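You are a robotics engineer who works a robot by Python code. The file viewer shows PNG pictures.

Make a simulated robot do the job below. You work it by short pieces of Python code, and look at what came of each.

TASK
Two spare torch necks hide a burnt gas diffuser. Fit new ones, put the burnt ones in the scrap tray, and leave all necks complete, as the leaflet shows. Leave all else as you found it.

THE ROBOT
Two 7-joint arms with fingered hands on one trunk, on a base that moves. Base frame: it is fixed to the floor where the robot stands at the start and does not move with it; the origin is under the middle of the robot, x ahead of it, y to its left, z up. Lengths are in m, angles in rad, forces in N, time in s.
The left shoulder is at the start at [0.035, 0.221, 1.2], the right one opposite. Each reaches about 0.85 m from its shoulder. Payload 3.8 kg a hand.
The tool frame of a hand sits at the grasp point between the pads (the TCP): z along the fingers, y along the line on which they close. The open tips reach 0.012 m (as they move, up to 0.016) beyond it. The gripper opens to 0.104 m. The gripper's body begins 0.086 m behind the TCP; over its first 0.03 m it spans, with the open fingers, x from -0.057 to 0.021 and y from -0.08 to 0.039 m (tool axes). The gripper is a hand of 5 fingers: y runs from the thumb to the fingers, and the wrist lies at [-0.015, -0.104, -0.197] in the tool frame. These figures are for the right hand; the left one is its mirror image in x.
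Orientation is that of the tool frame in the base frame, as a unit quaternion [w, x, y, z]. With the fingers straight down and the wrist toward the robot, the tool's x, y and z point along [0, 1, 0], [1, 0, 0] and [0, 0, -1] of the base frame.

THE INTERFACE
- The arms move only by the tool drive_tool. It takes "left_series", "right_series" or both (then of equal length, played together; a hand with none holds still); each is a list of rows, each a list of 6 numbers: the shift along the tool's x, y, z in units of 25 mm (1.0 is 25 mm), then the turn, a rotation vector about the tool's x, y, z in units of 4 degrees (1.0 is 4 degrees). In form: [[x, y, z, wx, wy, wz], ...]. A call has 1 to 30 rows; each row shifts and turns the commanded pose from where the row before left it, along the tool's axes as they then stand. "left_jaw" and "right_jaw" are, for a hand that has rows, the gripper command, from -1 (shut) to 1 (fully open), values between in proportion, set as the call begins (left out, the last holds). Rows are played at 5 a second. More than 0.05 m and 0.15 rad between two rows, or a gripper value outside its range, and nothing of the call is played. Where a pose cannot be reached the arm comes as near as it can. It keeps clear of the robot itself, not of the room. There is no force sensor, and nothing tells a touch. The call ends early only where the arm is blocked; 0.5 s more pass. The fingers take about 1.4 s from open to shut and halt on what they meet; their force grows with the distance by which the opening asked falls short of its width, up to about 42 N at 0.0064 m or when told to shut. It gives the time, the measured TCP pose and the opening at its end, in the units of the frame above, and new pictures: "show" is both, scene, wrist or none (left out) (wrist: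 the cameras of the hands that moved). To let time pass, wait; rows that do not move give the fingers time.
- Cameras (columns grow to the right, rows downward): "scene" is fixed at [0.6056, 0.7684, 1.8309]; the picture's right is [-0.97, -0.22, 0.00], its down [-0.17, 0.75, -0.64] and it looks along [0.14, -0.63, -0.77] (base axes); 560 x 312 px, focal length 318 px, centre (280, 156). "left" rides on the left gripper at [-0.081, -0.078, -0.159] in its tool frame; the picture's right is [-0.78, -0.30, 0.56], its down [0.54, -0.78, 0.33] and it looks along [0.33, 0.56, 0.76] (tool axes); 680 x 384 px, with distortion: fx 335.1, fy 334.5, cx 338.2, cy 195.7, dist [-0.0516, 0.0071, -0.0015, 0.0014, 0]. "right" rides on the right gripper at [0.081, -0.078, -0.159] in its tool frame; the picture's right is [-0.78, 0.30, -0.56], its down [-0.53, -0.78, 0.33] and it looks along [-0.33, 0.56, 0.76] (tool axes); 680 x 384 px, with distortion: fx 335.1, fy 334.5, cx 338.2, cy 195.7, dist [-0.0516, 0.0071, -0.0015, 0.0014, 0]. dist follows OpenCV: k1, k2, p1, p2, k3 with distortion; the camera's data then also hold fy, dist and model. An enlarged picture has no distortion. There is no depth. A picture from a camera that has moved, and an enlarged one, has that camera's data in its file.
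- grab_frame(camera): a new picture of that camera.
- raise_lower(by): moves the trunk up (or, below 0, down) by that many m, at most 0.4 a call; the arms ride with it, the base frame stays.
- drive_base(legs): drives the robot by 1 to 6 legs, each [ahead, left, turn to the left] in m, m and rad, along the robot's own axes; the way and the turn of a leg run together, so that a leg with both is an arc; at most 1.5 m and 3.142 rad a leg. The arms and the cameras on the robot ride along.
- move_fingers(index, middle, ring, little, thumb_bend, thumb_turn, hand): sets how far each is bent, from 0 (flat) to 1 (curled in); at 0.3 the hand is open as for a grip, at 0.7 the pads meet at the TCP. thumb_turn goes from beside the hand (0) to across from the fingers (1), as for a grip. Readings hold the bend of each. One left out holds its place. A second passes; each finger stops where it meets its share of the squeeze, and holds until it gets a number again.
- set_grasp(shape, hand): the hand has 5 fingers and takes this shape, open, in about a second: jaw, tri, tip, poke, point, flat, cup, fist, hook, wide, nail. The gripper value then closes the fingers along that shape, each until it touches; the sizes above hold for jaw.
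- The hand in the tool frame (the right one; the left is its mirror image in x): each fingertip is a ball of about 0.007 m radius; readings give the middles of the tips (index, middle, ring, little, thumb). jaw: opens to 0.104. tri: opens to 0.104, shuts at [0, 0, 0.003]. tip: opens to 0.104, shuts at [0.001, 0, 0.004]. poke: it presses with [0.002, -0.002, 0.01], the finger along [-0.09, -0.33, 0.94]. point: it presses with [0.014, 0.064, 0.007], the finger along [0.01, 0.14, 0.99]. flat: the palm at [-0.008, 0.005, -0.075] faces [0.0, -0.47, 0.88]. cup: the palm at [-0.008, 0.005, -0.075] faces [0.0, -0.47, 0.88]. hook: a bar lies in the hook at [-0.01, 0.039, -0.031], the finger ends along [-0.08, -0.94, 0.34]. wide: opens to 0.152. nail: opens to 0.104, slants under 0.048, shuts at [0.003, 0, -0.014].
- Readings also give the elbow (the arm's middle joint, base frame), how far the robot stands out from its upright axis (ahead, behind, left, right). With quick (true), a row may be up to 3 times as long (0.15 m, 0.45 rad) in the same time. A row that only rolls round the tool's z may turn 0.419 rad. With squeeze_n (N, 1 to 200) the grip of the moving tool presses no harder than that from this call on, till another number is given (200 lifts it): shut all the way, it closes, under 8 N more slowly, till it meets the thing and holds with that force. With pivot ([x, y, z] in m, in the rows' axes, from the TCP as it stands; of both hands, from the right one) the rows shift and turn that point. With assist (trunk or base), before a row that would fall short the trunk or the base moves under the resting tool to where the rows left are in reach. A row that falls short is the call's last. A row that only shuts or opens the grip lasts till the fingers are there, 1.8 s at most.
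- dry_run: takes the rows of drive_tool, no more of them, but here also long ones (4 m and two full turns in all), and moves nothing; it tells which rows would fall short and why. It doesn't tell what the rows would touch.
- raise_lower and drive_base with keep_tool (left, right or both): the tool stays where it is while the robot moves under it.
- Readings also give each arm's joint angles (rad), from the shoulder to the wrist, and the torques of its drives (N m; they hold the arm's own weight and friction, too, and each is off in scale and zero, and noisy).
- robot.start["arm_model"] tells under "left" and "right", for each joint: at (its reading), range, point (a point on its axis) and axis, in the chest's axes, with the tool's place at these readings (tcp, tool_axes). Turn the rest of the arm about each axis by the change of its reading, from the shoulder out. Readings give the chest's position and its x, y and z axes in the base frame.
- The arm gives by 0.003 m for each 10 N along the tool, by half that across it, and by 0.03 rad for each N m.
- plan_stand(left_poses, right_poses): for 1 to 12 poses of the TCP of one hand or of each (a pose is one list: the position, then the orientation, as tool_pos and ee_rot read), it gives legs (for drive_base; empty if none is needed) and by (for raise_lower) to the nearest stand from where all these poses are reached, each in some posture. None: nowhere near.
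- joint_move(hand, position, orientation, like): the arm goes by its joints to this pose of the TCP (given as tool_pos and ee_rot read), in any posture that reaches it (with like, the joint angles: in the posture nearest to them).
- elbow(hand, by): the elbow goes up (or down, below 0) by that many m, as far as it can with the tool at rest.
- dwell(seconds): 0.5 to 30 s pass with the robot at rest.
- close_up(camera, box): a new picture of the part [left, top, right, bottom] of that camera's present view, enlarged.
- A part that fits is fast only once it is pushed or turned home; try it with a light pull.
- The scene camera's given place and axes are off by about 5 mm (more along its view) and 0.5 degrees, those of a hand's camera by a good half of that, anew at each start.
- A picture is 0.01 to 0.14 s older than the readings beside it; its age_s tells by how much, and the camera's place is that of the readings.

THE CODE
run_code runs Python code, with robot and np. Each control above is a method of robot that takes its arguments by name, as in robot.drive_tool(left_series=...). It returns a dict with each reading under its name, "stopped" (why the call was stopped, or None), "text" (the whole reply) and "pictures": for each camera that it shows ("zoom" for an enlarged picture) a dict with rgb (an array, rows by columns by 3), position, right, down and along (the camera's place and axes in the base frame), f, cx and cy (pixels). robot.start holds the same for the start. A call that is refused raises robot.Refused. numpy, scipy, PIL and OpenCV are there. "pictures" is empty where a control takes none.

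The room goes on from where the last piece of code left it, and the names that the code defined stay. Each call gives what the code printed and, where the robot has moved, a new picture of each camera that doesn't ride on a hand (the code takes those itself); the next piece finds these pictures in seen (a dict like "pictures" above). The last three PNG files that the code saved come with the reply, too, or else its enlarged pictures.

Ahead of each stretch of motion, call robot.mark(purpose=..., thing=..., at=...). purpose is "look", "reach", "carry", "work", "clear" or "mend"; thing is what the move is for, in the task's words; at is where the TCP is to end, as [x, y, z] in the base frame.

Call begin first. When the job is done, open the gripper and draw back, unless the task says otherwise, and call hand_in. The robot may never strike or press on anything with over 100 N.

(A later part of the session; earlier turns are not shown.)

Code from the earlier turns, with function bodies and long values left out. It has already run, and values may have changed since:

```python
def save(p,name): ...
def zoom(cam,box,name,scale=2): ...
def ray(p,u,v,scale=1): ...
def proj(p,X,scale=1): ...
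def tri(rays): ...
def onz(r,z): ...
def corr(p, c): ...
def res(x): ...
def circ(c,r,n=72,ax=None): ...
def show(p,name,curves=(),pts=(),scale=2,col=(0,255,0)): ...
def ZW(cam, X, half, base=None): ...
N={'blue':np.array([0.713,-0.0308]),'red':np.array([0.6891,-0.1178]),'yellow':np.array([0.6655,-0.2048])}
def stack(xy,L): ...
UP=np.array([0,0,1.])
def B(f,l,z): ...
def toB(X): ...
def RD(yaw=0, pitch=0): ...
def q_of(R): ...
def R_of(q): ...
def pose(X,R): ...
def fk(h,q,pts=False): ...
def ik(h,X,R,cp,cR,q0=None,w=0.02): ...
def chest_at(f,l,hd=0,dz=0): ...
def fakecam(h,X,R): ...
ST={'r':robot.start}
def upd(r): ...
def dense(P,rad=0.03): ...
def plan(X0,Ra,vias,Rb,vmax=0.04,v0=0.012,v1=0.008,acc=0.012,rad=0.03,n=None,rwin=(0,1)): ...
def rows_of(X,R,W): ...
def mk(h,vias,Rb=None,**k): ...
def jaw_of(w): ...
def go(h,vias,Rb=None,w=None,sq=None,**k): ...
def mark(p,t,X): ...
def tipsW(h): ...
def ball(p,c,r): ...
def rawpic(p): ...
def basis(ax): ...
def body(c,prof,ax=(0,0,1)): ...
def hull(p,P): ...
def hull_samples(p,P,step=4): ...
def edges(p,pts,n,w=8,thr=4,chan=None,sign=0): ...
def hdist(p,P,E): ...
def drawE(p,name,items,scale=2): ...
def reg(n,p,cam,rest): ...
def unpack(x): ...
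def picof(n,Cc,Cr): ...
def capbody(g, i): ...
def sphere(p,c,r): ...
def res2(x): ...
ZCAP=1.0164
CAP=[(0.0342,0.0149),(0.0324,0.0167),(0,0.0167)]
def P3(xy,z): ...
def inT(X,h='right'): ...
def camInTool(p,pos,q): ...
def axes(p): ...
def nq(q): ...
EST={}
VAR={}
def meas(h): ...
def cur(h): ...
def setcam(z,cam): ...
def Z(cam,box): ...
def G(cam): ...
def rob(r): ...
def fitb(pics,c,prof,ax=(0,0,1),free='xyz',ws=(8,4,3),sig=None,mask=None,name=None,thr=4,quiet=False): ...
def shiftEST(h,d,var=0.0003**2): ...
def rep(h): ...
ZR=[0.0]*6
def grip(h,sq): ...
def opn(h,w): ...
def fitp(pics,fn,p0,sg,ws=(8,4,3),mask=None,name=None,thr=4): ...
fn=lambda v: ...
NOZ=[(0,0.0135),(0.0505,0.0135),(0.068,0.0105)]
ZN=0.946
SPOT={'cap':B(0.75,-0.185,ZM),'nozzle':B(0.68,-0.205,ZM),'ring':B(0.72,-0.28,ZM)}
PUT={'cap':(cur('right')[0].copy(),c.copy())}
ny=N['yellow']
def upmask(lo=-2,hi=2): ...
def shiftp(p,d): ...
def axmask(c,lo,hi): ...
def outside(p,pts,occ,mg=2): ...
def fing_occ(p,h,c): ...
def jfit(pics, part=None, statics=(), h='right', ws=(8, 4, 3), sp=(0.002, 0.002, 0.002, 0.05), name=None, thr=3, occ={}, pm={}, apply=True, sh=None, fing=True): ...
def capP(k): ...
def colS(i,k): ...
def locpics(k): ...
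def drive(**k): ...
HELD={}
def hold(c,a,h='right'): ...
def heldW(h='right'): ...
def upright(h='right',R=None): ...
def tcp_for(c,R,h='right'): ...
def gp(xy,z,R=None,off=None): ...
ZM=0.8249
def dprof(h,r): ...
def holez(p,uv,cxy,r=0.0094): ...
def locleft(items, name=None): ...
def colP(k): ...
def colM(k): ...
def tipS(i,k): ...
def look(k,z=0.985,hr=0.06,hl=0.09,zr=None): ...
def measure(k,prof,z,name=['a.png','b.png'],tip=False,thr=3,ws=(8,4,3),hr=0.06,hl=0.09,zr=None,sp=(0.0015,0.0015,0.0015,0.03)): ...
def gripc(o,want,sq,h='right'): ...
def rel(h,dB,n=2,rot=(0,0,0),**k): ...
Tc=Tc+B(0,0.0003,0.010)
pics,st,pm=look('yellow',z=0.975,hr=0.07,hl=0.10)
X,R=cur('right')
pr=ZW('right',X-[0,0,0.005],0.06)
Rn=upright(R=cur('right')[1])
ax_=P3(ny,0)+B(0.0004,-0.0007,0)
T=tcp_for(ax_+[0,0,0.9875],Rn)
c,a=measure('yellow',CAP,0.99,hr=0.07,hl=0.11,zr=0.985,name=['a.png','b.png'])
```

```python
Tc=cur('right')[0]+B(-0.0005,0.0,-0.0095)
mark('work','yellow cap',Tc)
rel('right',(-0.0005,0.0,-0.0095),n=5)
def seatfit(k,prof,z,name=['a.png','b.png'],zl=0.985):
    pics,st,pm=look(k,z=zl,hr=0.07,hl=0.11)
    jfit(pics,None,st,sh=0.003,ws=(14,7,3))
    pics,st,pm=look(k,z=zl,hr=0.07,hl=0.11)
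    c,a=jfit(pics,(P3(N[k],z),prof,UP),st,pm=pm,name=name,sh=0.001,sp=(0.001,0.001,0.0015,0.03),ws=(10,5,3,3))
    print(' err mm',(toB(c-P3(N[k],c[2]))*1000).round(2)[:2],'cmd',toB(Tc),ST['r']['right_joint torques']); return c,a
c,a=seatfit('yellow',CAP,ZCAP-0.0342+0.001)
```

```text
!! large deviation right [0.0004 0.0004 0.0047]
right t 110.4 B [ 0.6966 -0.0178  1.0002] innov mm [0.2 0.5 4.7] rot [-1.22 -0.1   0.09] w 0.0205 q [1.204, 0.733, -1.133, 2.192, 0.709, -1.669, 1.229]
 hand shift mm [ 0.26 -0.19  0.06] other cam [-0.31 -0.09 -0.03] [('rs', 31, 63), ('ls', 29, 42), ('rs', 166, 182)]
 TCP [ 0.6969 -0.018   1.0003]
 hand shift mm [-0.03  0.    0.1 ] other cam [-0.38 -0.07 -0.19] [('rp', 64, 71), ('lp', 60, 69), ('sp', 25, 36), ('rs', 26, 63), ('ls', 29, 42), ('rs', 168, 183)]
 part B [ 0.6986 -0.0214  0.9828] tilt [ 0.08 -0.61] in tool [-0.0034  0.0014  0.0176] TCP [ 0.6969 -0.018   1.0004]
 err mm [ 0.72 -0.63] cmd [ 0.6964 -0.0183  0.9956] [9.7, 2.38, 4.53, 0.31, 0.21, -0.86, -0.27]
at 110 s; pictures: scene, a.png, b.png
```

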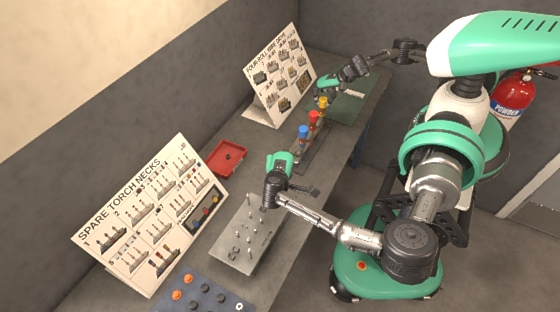

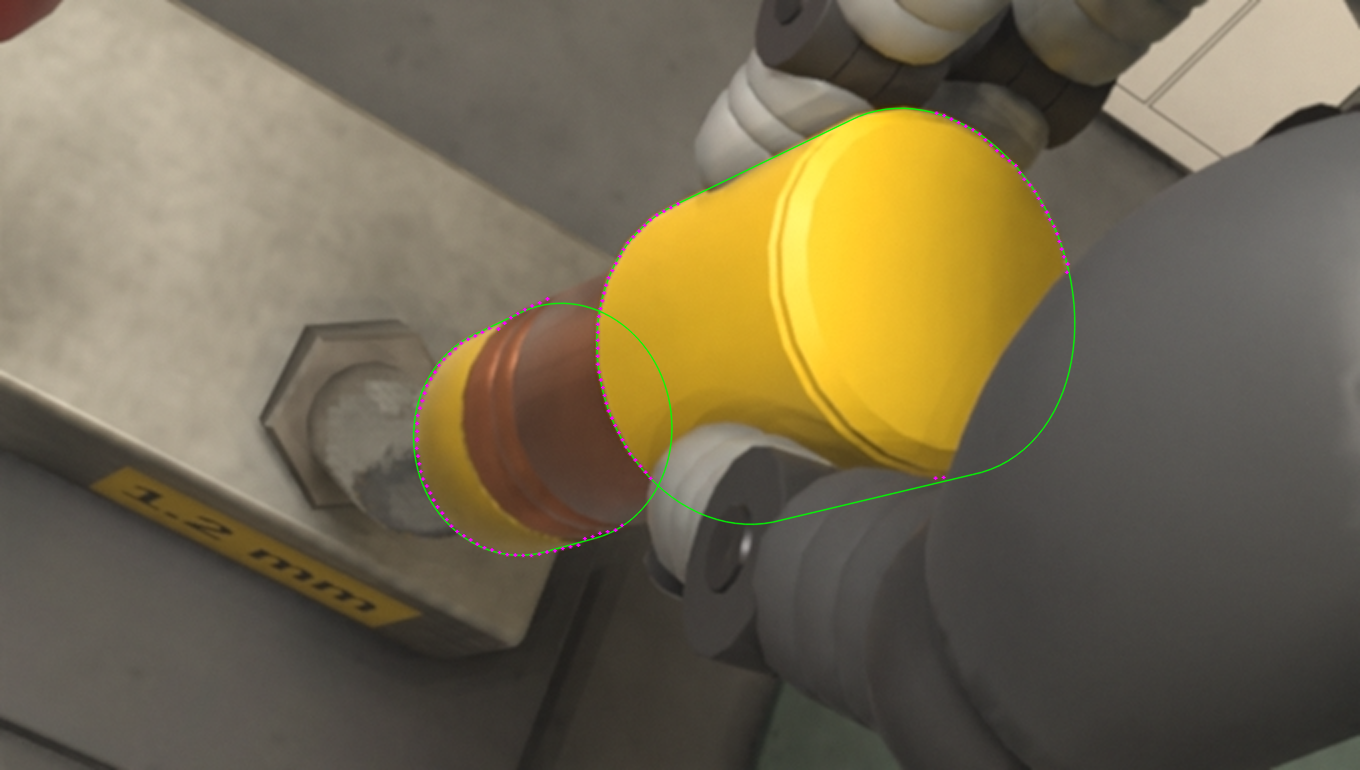

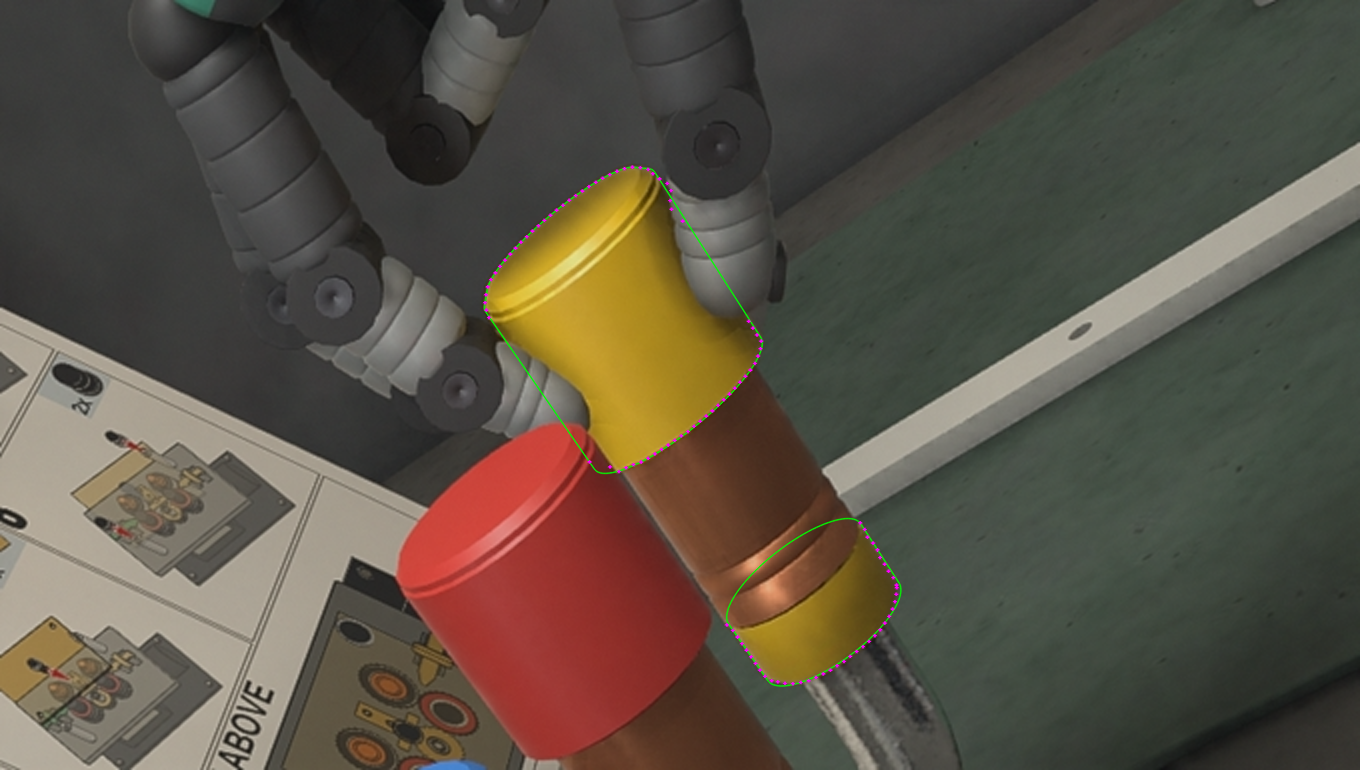

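```python
EST['right']=(Tc.copy(),cur('right')[1]); VAR['right']=0.001**2
rel('right',(0,0,0.0075),n=3); Tc=Tc+[0,0,0.0075]
c,a=seatfit('yellow',CAP,ZCAP-0.0342+0.001,name=[None,'b.png'])
```

```text
right t 111.2 B [ 0.6967 -0.0188  1.0028] innov mm [ 0.4 -0.6 -0.3] rot [-0.9  -0.32  0.17] w 0.0206 q [1.21, 0.73, -1.127, 2.19, 0.719, -1.681, 1.225]
 hand shift mm [-0.13  0.16 -0.49] other cam [-0.    0.    0.01] [('rs', 23, 63), ('ls', 31, 42), ('rs', 163, 181)]
 TCP [ 0.6966 -0.0186  1.0023]
 hand shift mm [-0.03  0.01  0.07] other cam [-0.02  0.04 -0.15] [('rp', 65, 73), ('lp', 62, 67), ('sp', 5, 35), ('rs', 24, 63), ('ls', 26, 42), ('rs', 163, 183)]
 part B [ 0.6981 -0.0223  0.9842] tilt [0.38 0.33] in tool [-0.0036  0.0013  0.0183] TCP [ 0.6965 -0.0186  1.0024]
 err mm [ 0.23 -1.47] cmd [ 0.6964 -0.0183  1.0031] [15.53, 1.0, 9.79, 0.65, -0.5, 0.01, -0.13]
at 111 s; pictures: scene, b.png
```

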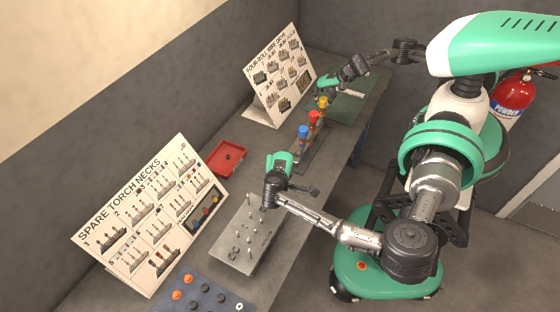

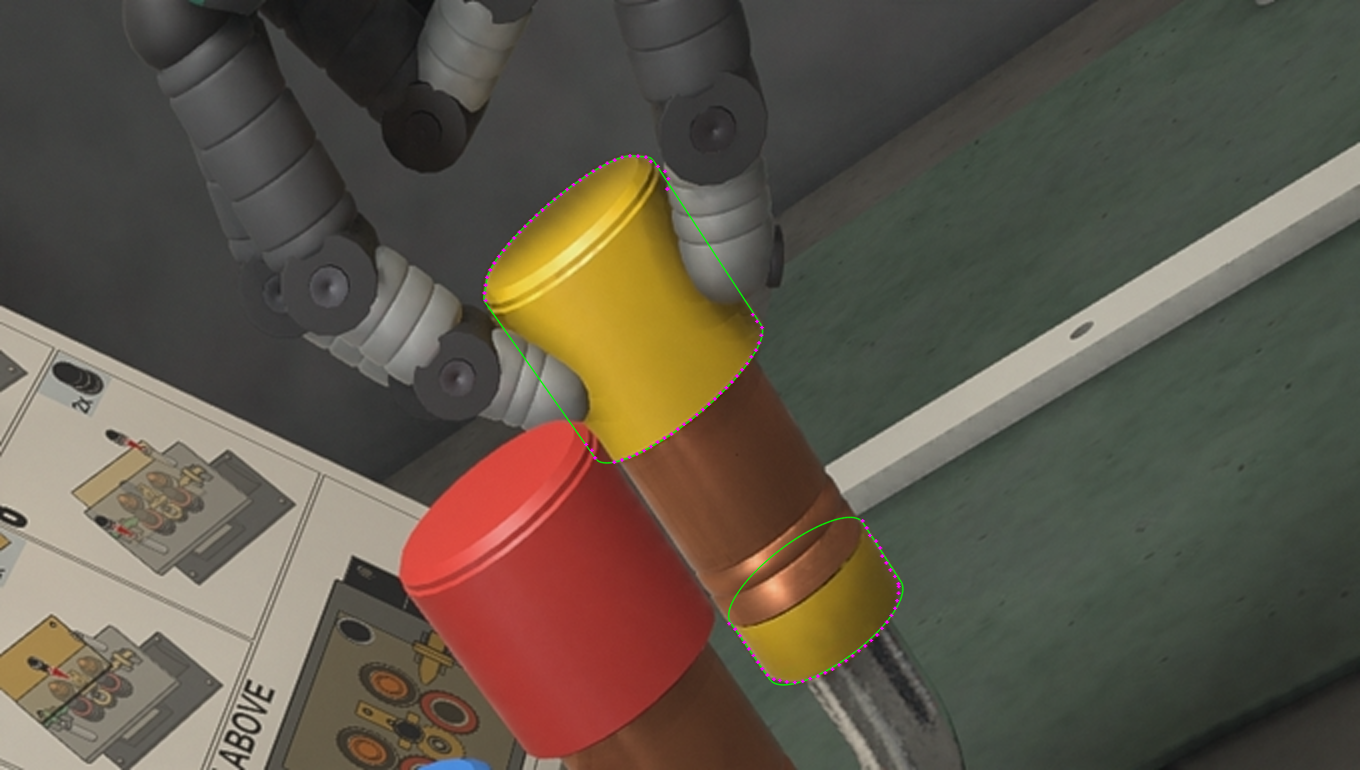

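```python
rel('right',(-0.0003,0.0004,-0.0085),n=3); Tc=Tc+B(-0.0003,0.0004,-0.0085)
c,a=seatfit('yellow',CAP,ZCAP-0.0342,name=None)
EST['right']=(Tc.copy(),cur('right')[1]); VAR['right']=0.001**2
mark('clear','yellow cap',P3(Tc,1.045))
r=drive(right_series=[[0,0,-0.004/0.025,0,0,0],ZR,ZR],right_jaw=jaw_of(0.056)); Tc=Tc+[0,0,0.004]; print(r['right_width'])
c,a=seatfit('yellow',CAP,ZCAP-0.0342)
```

```text
!! large deviation right [0.0002 0.001  0.0057]
right t 112.1 B [ 0.6961 -0.0172  0.9997] innov mm [-0.1  1.   5.7] rot [-1.36 -0.08  0.1 ] w 0.0208 q [1.201, 0.73, -1.133, 2.192, 0.702, -1.67, 1.229]
 hand shift mm [ 0.54 -0.44  0.2 ] other cam [-0.38 -0.12 -0.  ] [('rs', 29, 62), ('ls', 28, 42), ('rs', 166, 182)]
 TCP [ 0.6967 -0.0176  0.9998]
 hand shift mm [-0.02  0.02  0.05] other cam [-0.46 -0.11 -0.15] [('rp', 64, 68), ('lp', 60, 68), ('sp', 27, 35), ('rs', 29, 62), ('ls', 24, 42), ('rs', 167, 183)]
 part B [ 0.6984 -0.0214  0.9825] tilt [-0.26 -0.3 ] in tool [-0.0038  0.0014  0.0175] TCP [ 0.6966 -0.0176  0.9999]
 err mm [ 0.59 -0.57] cmd [ 0.6961 -0.0179  0.9946] [9.12, 1.75, 3.76, 0.17, 0.36, -0.69, -0.21]
right t 113.1 B [ 0.6951 -0.0181  0.9981] innov mm [-1.2 -0.2 -0.6] rot [-0.9  -0.29  0.11] w 0.041 q [1.201, 0.728, -1.133, 2.192, 0.709, -1.677, 1.227]
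0.041
 hand shift mm [ 0.41 -0.1   0.37] other cam [-0.16 -0.08  0.06] [('rs', 27, 63), ('ls', 29, 42), ('rs', 165, 183)]
 TCP [ 0.6955 -0.0182  0.9985]
 hand shift mm [-0.03  0.01  0.07] other cam [-0.12 -0.05 -0.09] [('rp', 139, 147), ('lp', 97, 102), ('sp', 49, 55), ('rs', 27, 63), ('ls', 23, 42), ('rs', 167, 182)]
 part B [ 0.6978 -0.0214  0.9826] tilt [-0.21 -0.13] in tool [-0.0032  0.0021  0.016 ] TCP [ 0.6955 -0.0182  0.9985]
 err mm [-0.02 -0.58] cmd [ 0.6961 -0.0179  0.9986] [14.61, 1.31, 9.26, 1.18, -0.51, 0.32, -0.12]
at 113 s; pictures: scene, a.png, b.png
```

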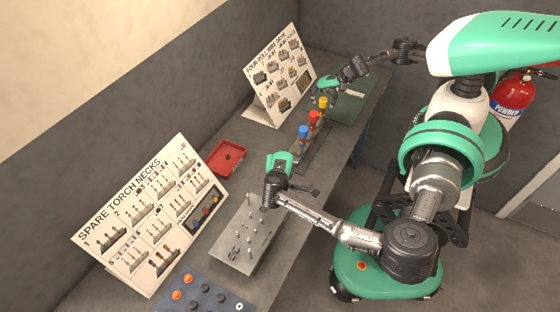

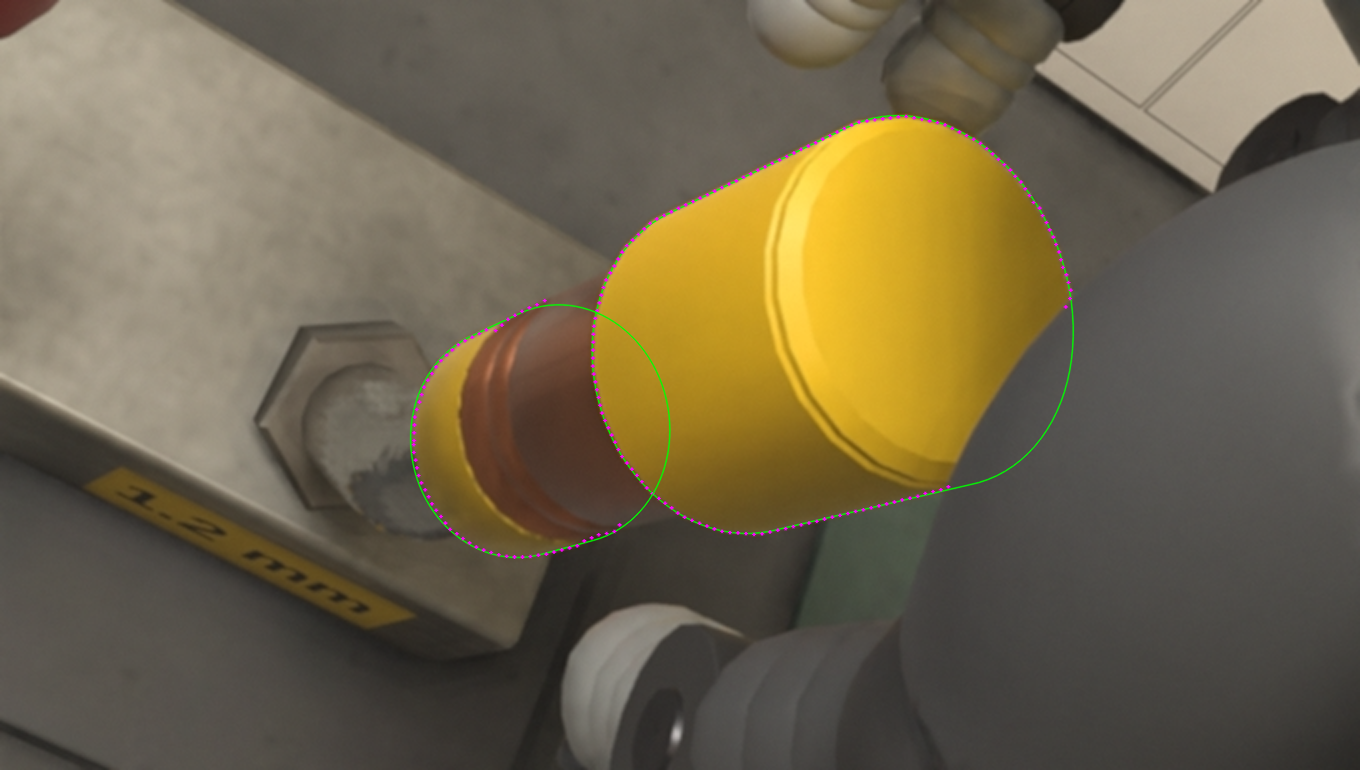

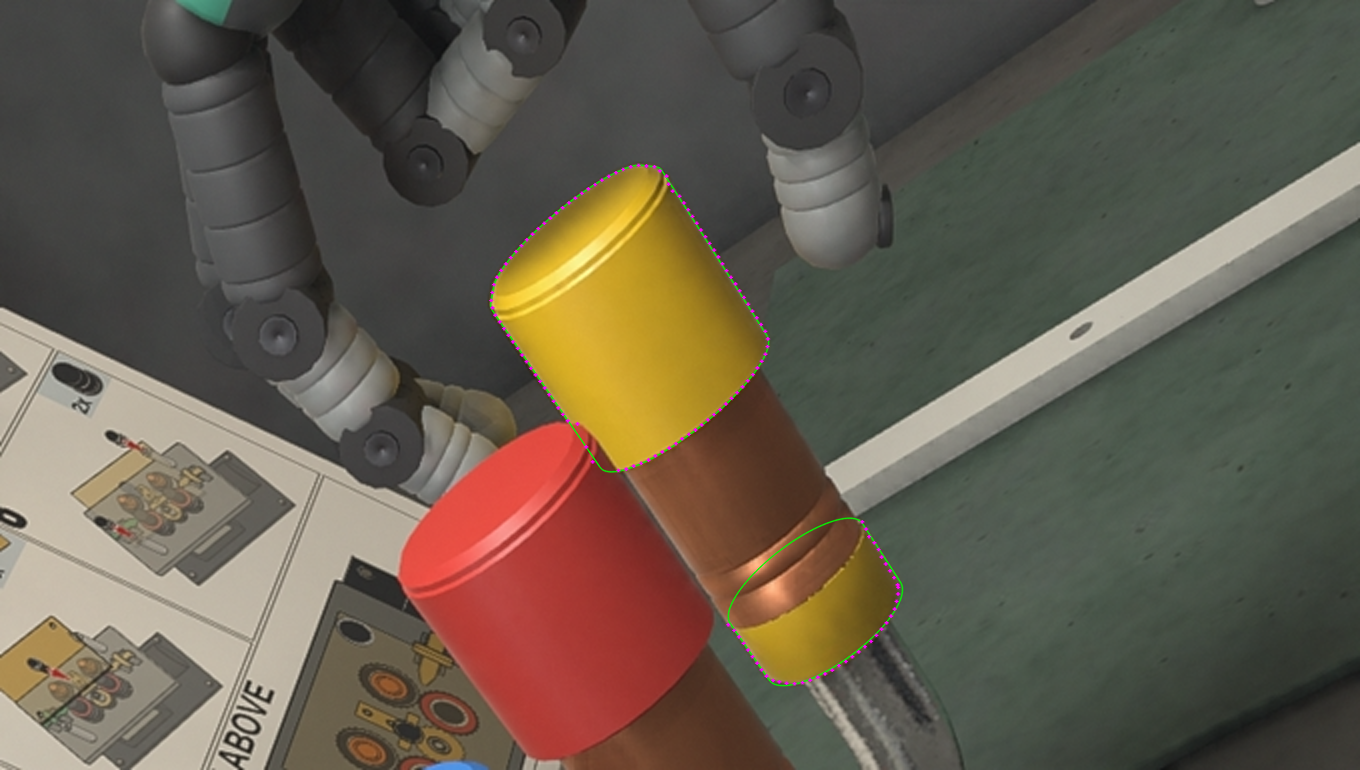

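```python
nr=N['red']; X,R=cur('right'); T=gp(nr,1.003,off=[-0.0015,0.0005,0])
mark('reach','red cap',T)
go('right',[P3(X,1.045),P3(T,1.045),T],RD(),rad=0.03,v0=0.008,v1=0.004,acc=0.006)
pics,st,pm=look('red',z=0.99,hr=0.07,hl=0.10)
c,a=jfit(pics,(P3(nr,ZCAP-0.0342),CAP,UP),st,pm=pm,name=['a.png','b.png'],sh=0.0015,sp=(0.0004,0.0004,0.0004,0.003),ws=(14,7,3,3))
```

```text
right t 115.5 B [0.6979 0.0713 1.0032] innov mm [0.1 0.7 0.3] rot [-0.45 -0.03  0.11] w 0.056 q [1.271, 0.421, -1.216, 2.009, 0.653, -1.77, 1.316]
 hand shift mm [ 0.46  0.06 -0.21] other cam [ 0.01  0.06 -0.24] [('rp', 137, 151), ('lp', 96, 119), ('sp', 52, 54), ('rs', 29, 60), ('ls', 27, 46), ('rs', 170, 180)]
 part B [0.6983 0.0694 0.9824] tilt [-0.11  0.1 ] in tool [-0.002  -0.0002  0.0206] TCP [0.6983 0.0714 1.003 ]
at 116 s; pictures: scene, a.png, b.png
```

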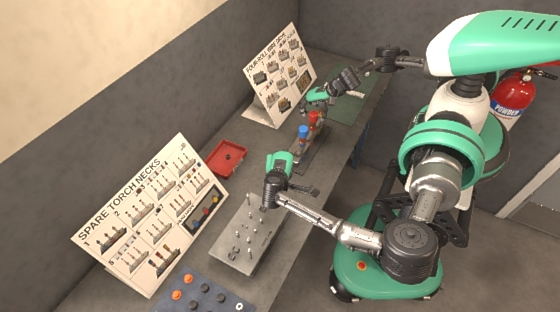

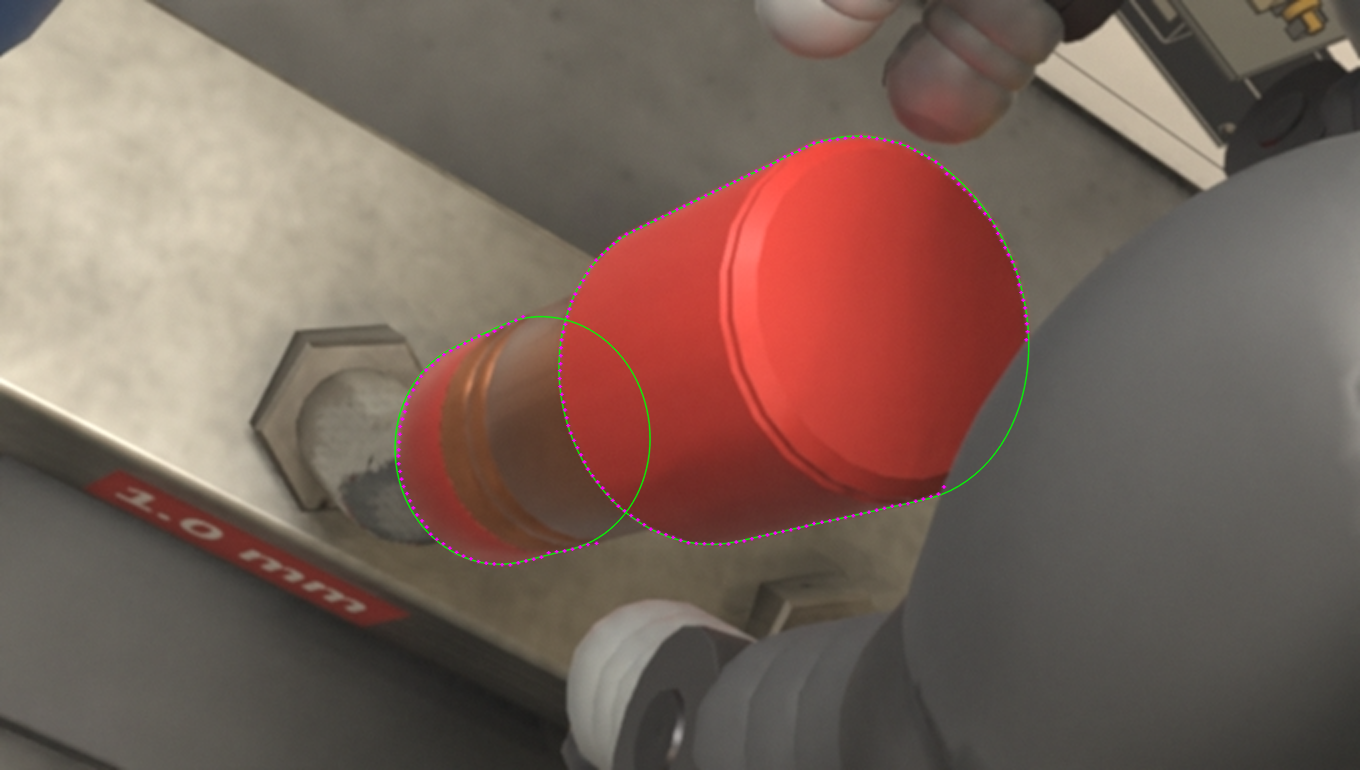

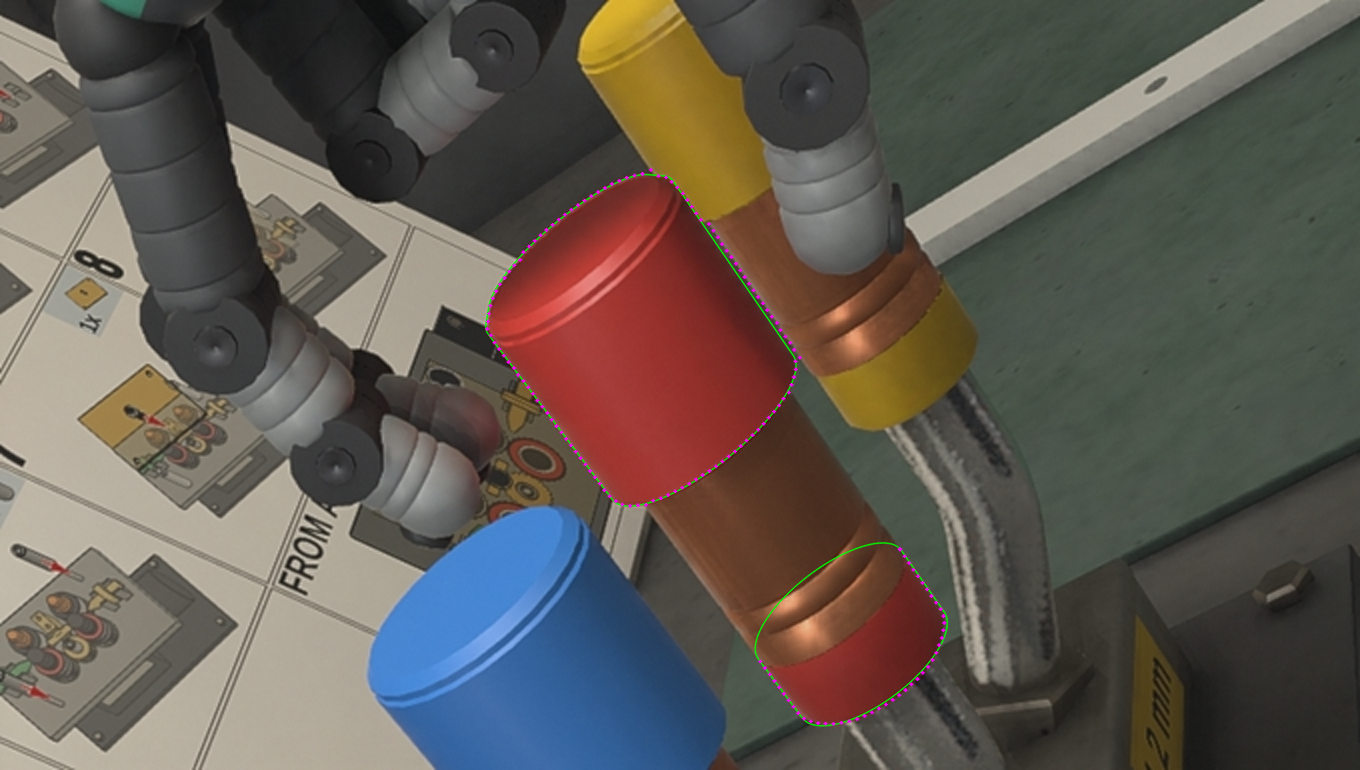

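```python
X,R=cur('right'); mark('work','red cap',X+[0,0,0.047])
grip('right',20); Tc=cur('right')[0].copy()
c,a=seatfit('red',CAP,ZCAP-0.0342,name=None)
rel('right',(0,0,0.002),n=1); Tc=Tc+[0,0,0.002]
c,a=seatfit('red',CAP,ZCAP-0.0342+0.001,name=[None,'b.png']); hold(c,a)
```

```text
right t 117.2 B [0.6982 0.0714 1.0031] innov mm [-0.4  0.2  0.6] rot [-0.46 -0.02  0.1 ] w 0.0251 q [1.272, 0.421, -1.216, 2.011, 0.653, -1.77, 1.316]
[[0.0094, 0.0187, 0.0037], [-0.0091, 0.0183, 0.0037], [0.0005, -0.0219, 0.0029]]
 hand shift mm [ 0.33 -0.06 -0.02] other cam [-0.05 -0.02  0.01] [('rs', 32, 62), ('ls', 32, 42), ('rs', 170, 181)]
 TCP [0.6985 0.0714 1.0031]
 hand shift mm [-0.04 -0.    0.08] other cam [-0.02  0.07 -0.13] [('rp', 79, 90), ('lp', 70, 82), ('sp', 27, 40), ('rs', 29, 62), ('ls', 29, 42), ('rs', 171, 181)]
 part B [0.6982 0.0691 0.9828] tilt [-0.11  0.41] in tool [-0.0022 -0.0005  0.0204] TCP [0.6985 0.0714 1.0032]
 err mm [-0.12 -0.25] cmd [0.6982 0.0714 1.0031] [15.81, -0.25, 9.49, 1.43, -0.51, 0.25, -0.12]
right t 117.9 B [0.6983 0.0713 1.005 ] innov mm [-0.7 -0.1 -0.9] rot [-0.44 -0.02  0.11] w 0.0244 q [1.274, 0.419, -1.213, 2.009, 0.656, -1.772, 1.314]
 hand shift mm [ 0.3   0.09 -0.37] other cam [-0.06 -0.02  0.02] [('rs', 30, 62), ('ls', 32, 42), ('rs', 170, 181)]
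 TCP [0.6986 0.0714 1.0046]
 hand shift mm [-0.05 -0.    0.13] other cam [-0.02  0.07 -0.15] [('rp', 85, 91), ('lp', 69, 80), ('sp', 36, 40), ('rs', 29, 61), ('ls', 26, 42), ('rs', 171, 180)]
 part B [0.6984 0.0696 0.9843] tilt [-0.07 -0.8 ] in tool [-0.0018 -0.0003  0.0204] TCP [0.6986 0.0714 1.0047]
 err mm [0.09 0.22] cmd [0.6982 0.0714 1.0051] [16.51, -0.7, 9.59, 1.05, -0.55, 0.2, -0.15]
at 118 s; pictures: scene, b.png
```

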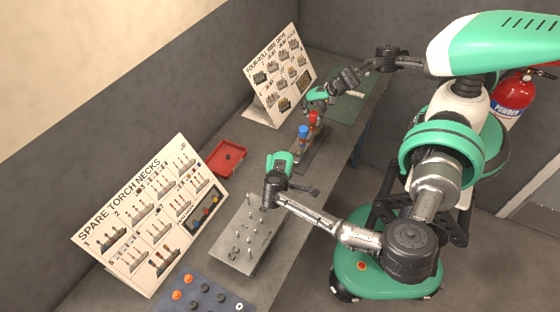

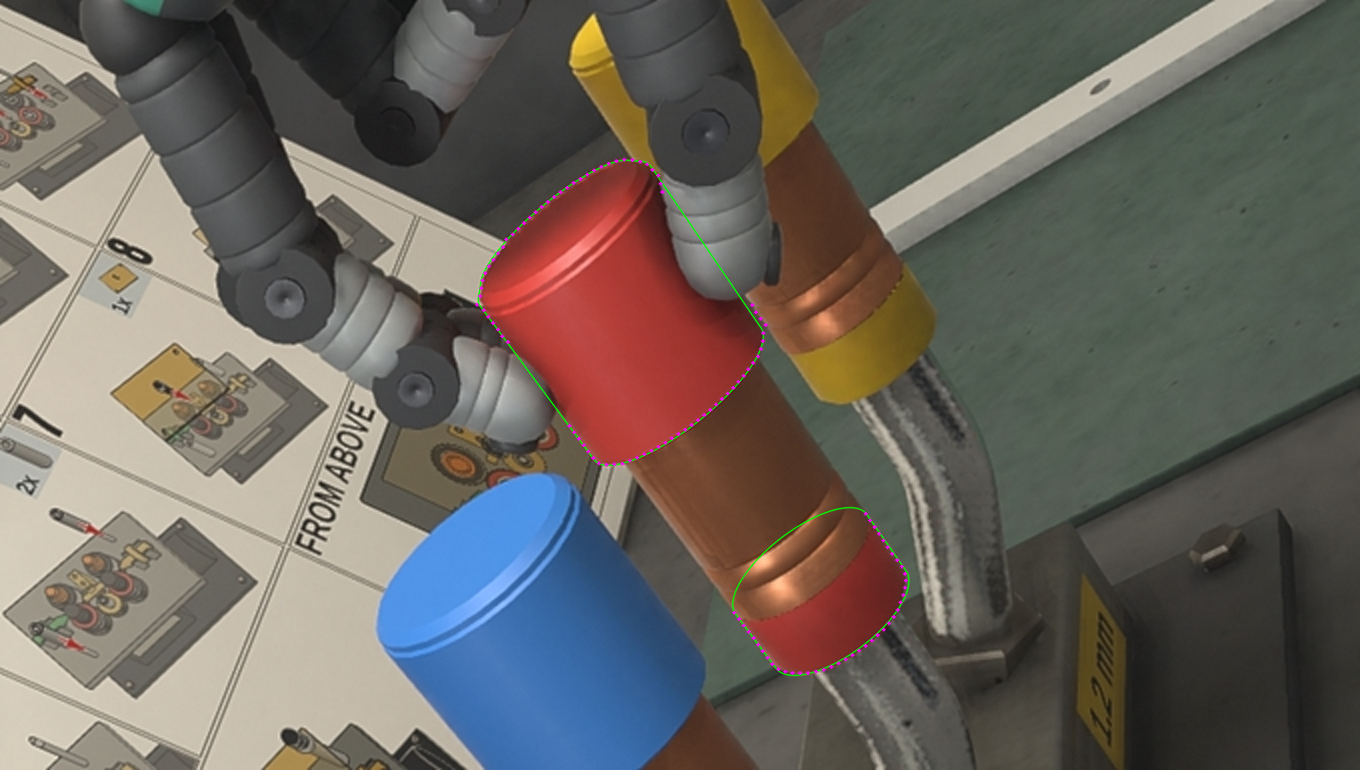

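```python
X,R=cur('right'); SPOT['cap']=B(0.75,-0.185,ZM); T=tcp_for(SPOT['cap']+[0,0,0.0002],RD())
mark('carry','red cap',T)
go('right',[P3(X,1.07),B(0.74,-0.16,1.06),T+[0,0,0.09],T],RD(),rad=[0.028,0.07,0.04],v0=0.005,v1=0.003,acc=0.005)
pr=ZW('right',cur('right')[0]-[0,0,0.005],0.06)
c,a=heldW(); c,a=jfit([pr],(c,CAP,a),sp=(0.0015,0.0015,0.001,0.02),sh=1e-6,apply=False,name=['a.png']); print(ST['r']['right_joint torques'])
```

```text
right t 122.1 B [ 0.7493 -0.1834  0.8459] innov mm [-1.5 -0.3  0.5] rot [-0.06 -0.03  0.02] w 0.0236 q [0.833, 1.084, -1.079, 1.929, 0.627, -1.026, 0.953]
 hand shift mm [-0.  0. -0.] other cam [0. 0. 0.] [('rp', 86, 87)]
 part B [ 0.7492 -0.1863  0.8255] tilt [ 0.25 -0.33] in tool [-0.0029 -0.0001  0.0204] TCP [ 0.7493 -0.1834  0.8459]
[11.87, 4.37, 8.86, 1.32, -0.35, 0.31, -0.13]
at 122 s; pictures: scene, a.png
```

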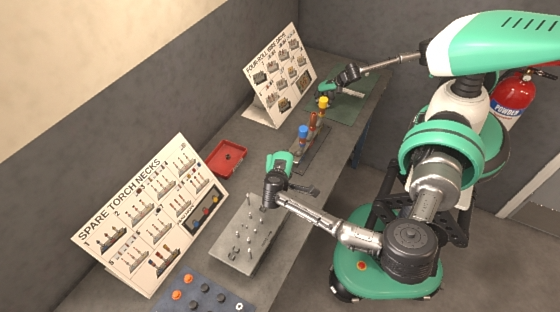

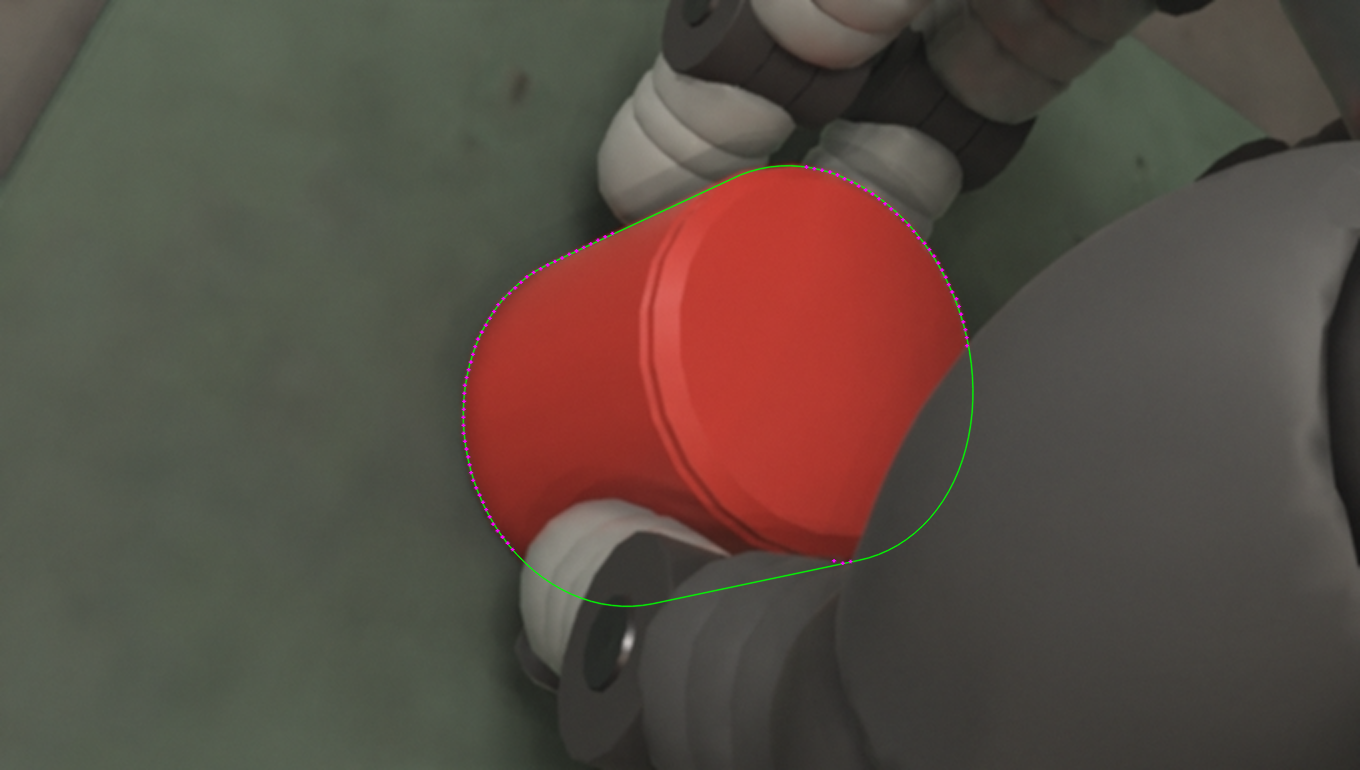

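```python
X,R=cur('right'); mark('clear','red cap',X+[0,0,0.04])
opn('right',0.05)
pr=ZW('right',cur('right')[0]-[0,0,0.005],0.06)
c,a,_=fitb([pr],P3(c,ZM),CAP,free='xy',ws=(8,4,3)); print('cap in tool',inT(c)); PUT['cap']=(cur('right')[0].copy(),c.copy())
T=gp(nr,0.990,off=[-0.0012,0.0003,0])
mark('reach','nozzle of the red neck',T)
go('right',[X+[0,0,0.15],B(0.71,-0.09,1.062),P3(T,1.06),T],RD(),rad=[0.07,0.06,0.03],v0=0.008,v1=0.004,acc=0.007)
pics,st,pm=look('red',z=0.985,hr=0.07,hl=0.10)
c,a=jfit(pics,(P3(nr,ZN),NOZ,UP),st,pm=pm,name=['a.png','b.png'],sh=0.0015,sp=(0.0003,0.0003,0.0003,0.003),ws=(14,7,3,3))
```

```text
right t 123.8 B [ 0.749  -0.1837  0.8455] innov mm [-0.7 -0.7 -0.8] rot [-0.03 -0.1   0.04] w 0.0491 q [0.831, 1.084, -1.08, 1.929, 0.625, -1.026, 0.953]
fit c [ 0.6733 -0.3779  0.8249] B [ 0.749  -0.1873  0.8249] tilt(f,l)deg [0. 0.] dr 0.0 inl [(97, 156)]
cap in tool [-0.0035 -0.      0.0206]
right t 127.6 B [0.6991 0.0702 0.9903] innov mm [ 1.6 -0.5  0.4] rot [ 0.02 -0.07  0.03] w 0.0493 q [1.255, 0.428, -1.232, 2.0, 0.641, -1.745, 1.314]
 hand shift mm [ 0.54  0.14 -0.13] other cam [-0.03  0.06 -0.04] [('rp', 146, 163), ('lp', 129, 153), ('sp', 56, 61), ('rs', 35, 47), ('ls', 29, 41), ('rs', 167, 180)]
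 part B [0.6982 0.0694 0.946 ] tilt [-0.05 -0.02] in tool [-0.0009 -0.0014  0.0442] TCP [0.6997 0.0704 0.9901]
at 128 s; pictures: scene, a.png, b.png
```

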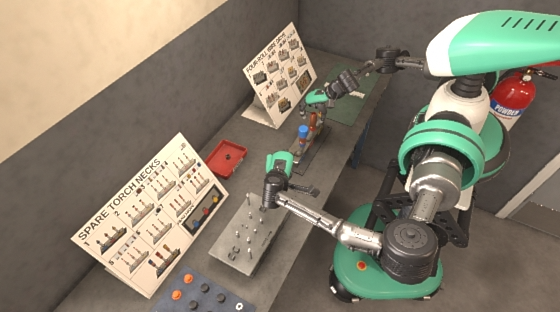

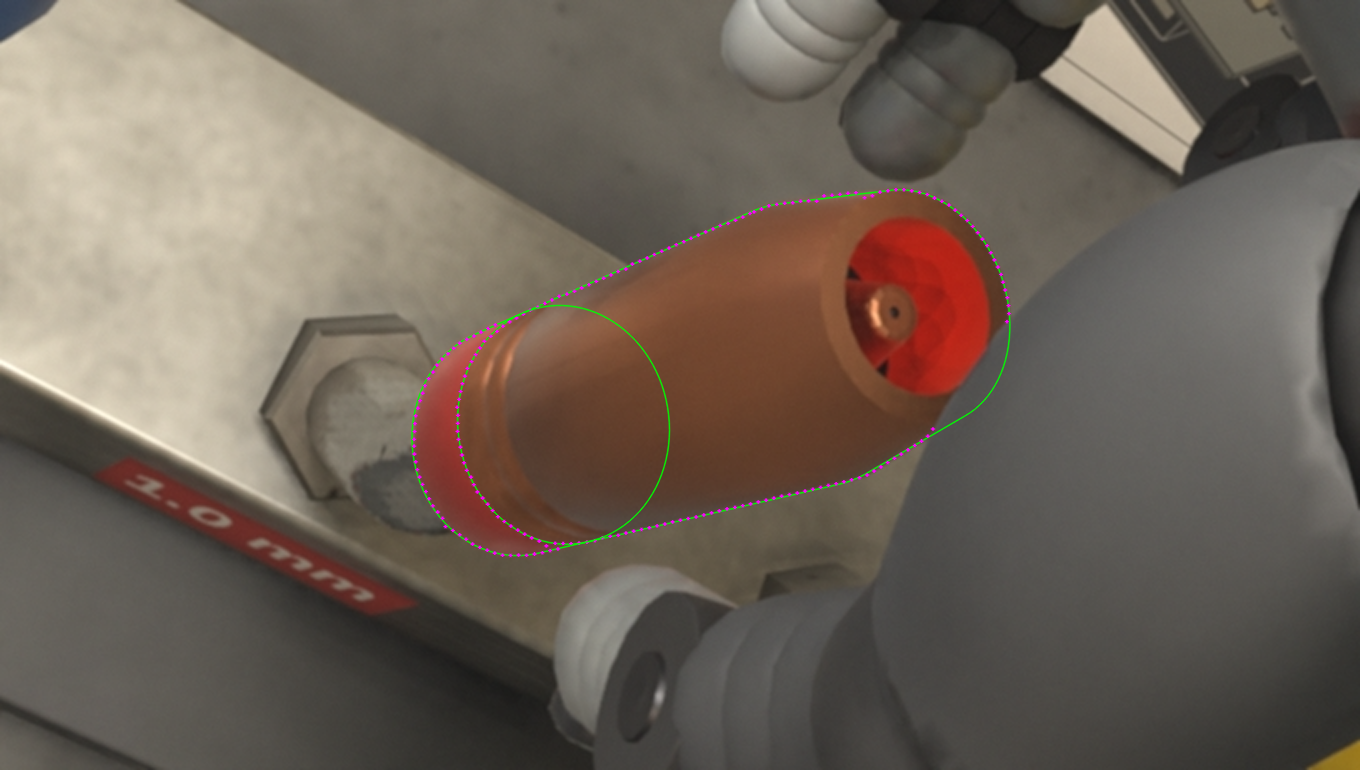

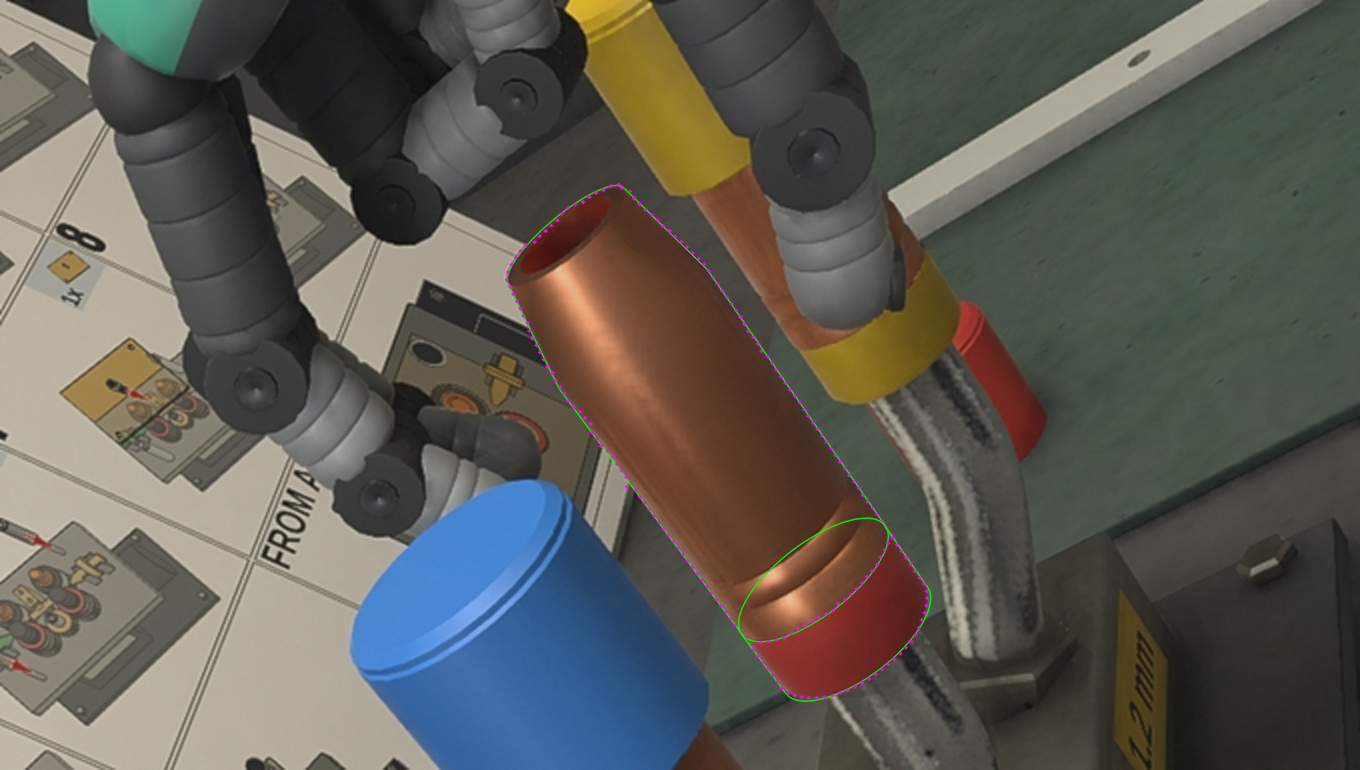

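```python
def gripc(o,want,sq,h='right'):
    d=np.array(o)-np.array(want)
    r=drive(**{h+'_series':[[float(d[0]/0.025),float(d[1]/0.025),float(d[2]/0.025),0,0,0]]+[ZR]*4,h+'_jaw':-1,'squeeze_n':sq}); print(np.array(r[h+'_fingertips'])[[0,1,4]].tolist())
X,R=cur('right'); mark('work','nozzle of the red neck',X+[0,0,0.044])
gripc(inT(c),[-0.0012,0.0002,0.0442],25)
X,R=cur('right'); go('right',[X+[0,0,0.044]],vmax=0.010,v0=0.003,acc=0.001,v1=0.006)
HELD['right']=(np.array([-0.0015,0.0002,0.045]),np.array([0,0,-1.]))
c,a=measure('red',NOZ,0.99,hr=0.075,hl=0.10,zr=0.99,name=['a.png','b.png'])
```

```text
right t 129.1 B [0.6979 0.0706 0.9902] innov mm [-0.4 -0.2  0.2] rot [ 0.03 -0.11  0.06] w 0.0195 q [1.253, 0.428, -1.232, 2.007, 0.641, -1.751, 1.318]
[[0.0085, 0.016, 0.0038], [-0.009, 0.017, 0.0031], [0.0002, -0.0212, 0.003]]
right t 131.8 B [0.6976 0.0706 1.0336] innov mm [-0.6 -0.1 -1.6] rot [ 0.03 -0.13  0.06] w 0.0163 q [1.325, 0.403, -1.175, 2.002, 0.719, -1.819, 1.299]
 hand shift mm [ 0.14  0.4  -0.92] other cam [0.02 0.03 0.04] [('rp', 96, 101), ('lp', 99, 108), ('sp', 45, 50), ('rs', 47, 57), ('ls', 36, 46), ('rs', 170, 179)]
 part B [0.698  0.0683 0.988 ] tilt [ 1.66 -0.17] in tool [-0.0026  0.0003  0.0447] TCP [0.6978 0.071  1.0327]
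 err mm [-0.27 -1.04] z 0.988
at 132 s; pictures: scene, a.png, b.png
```

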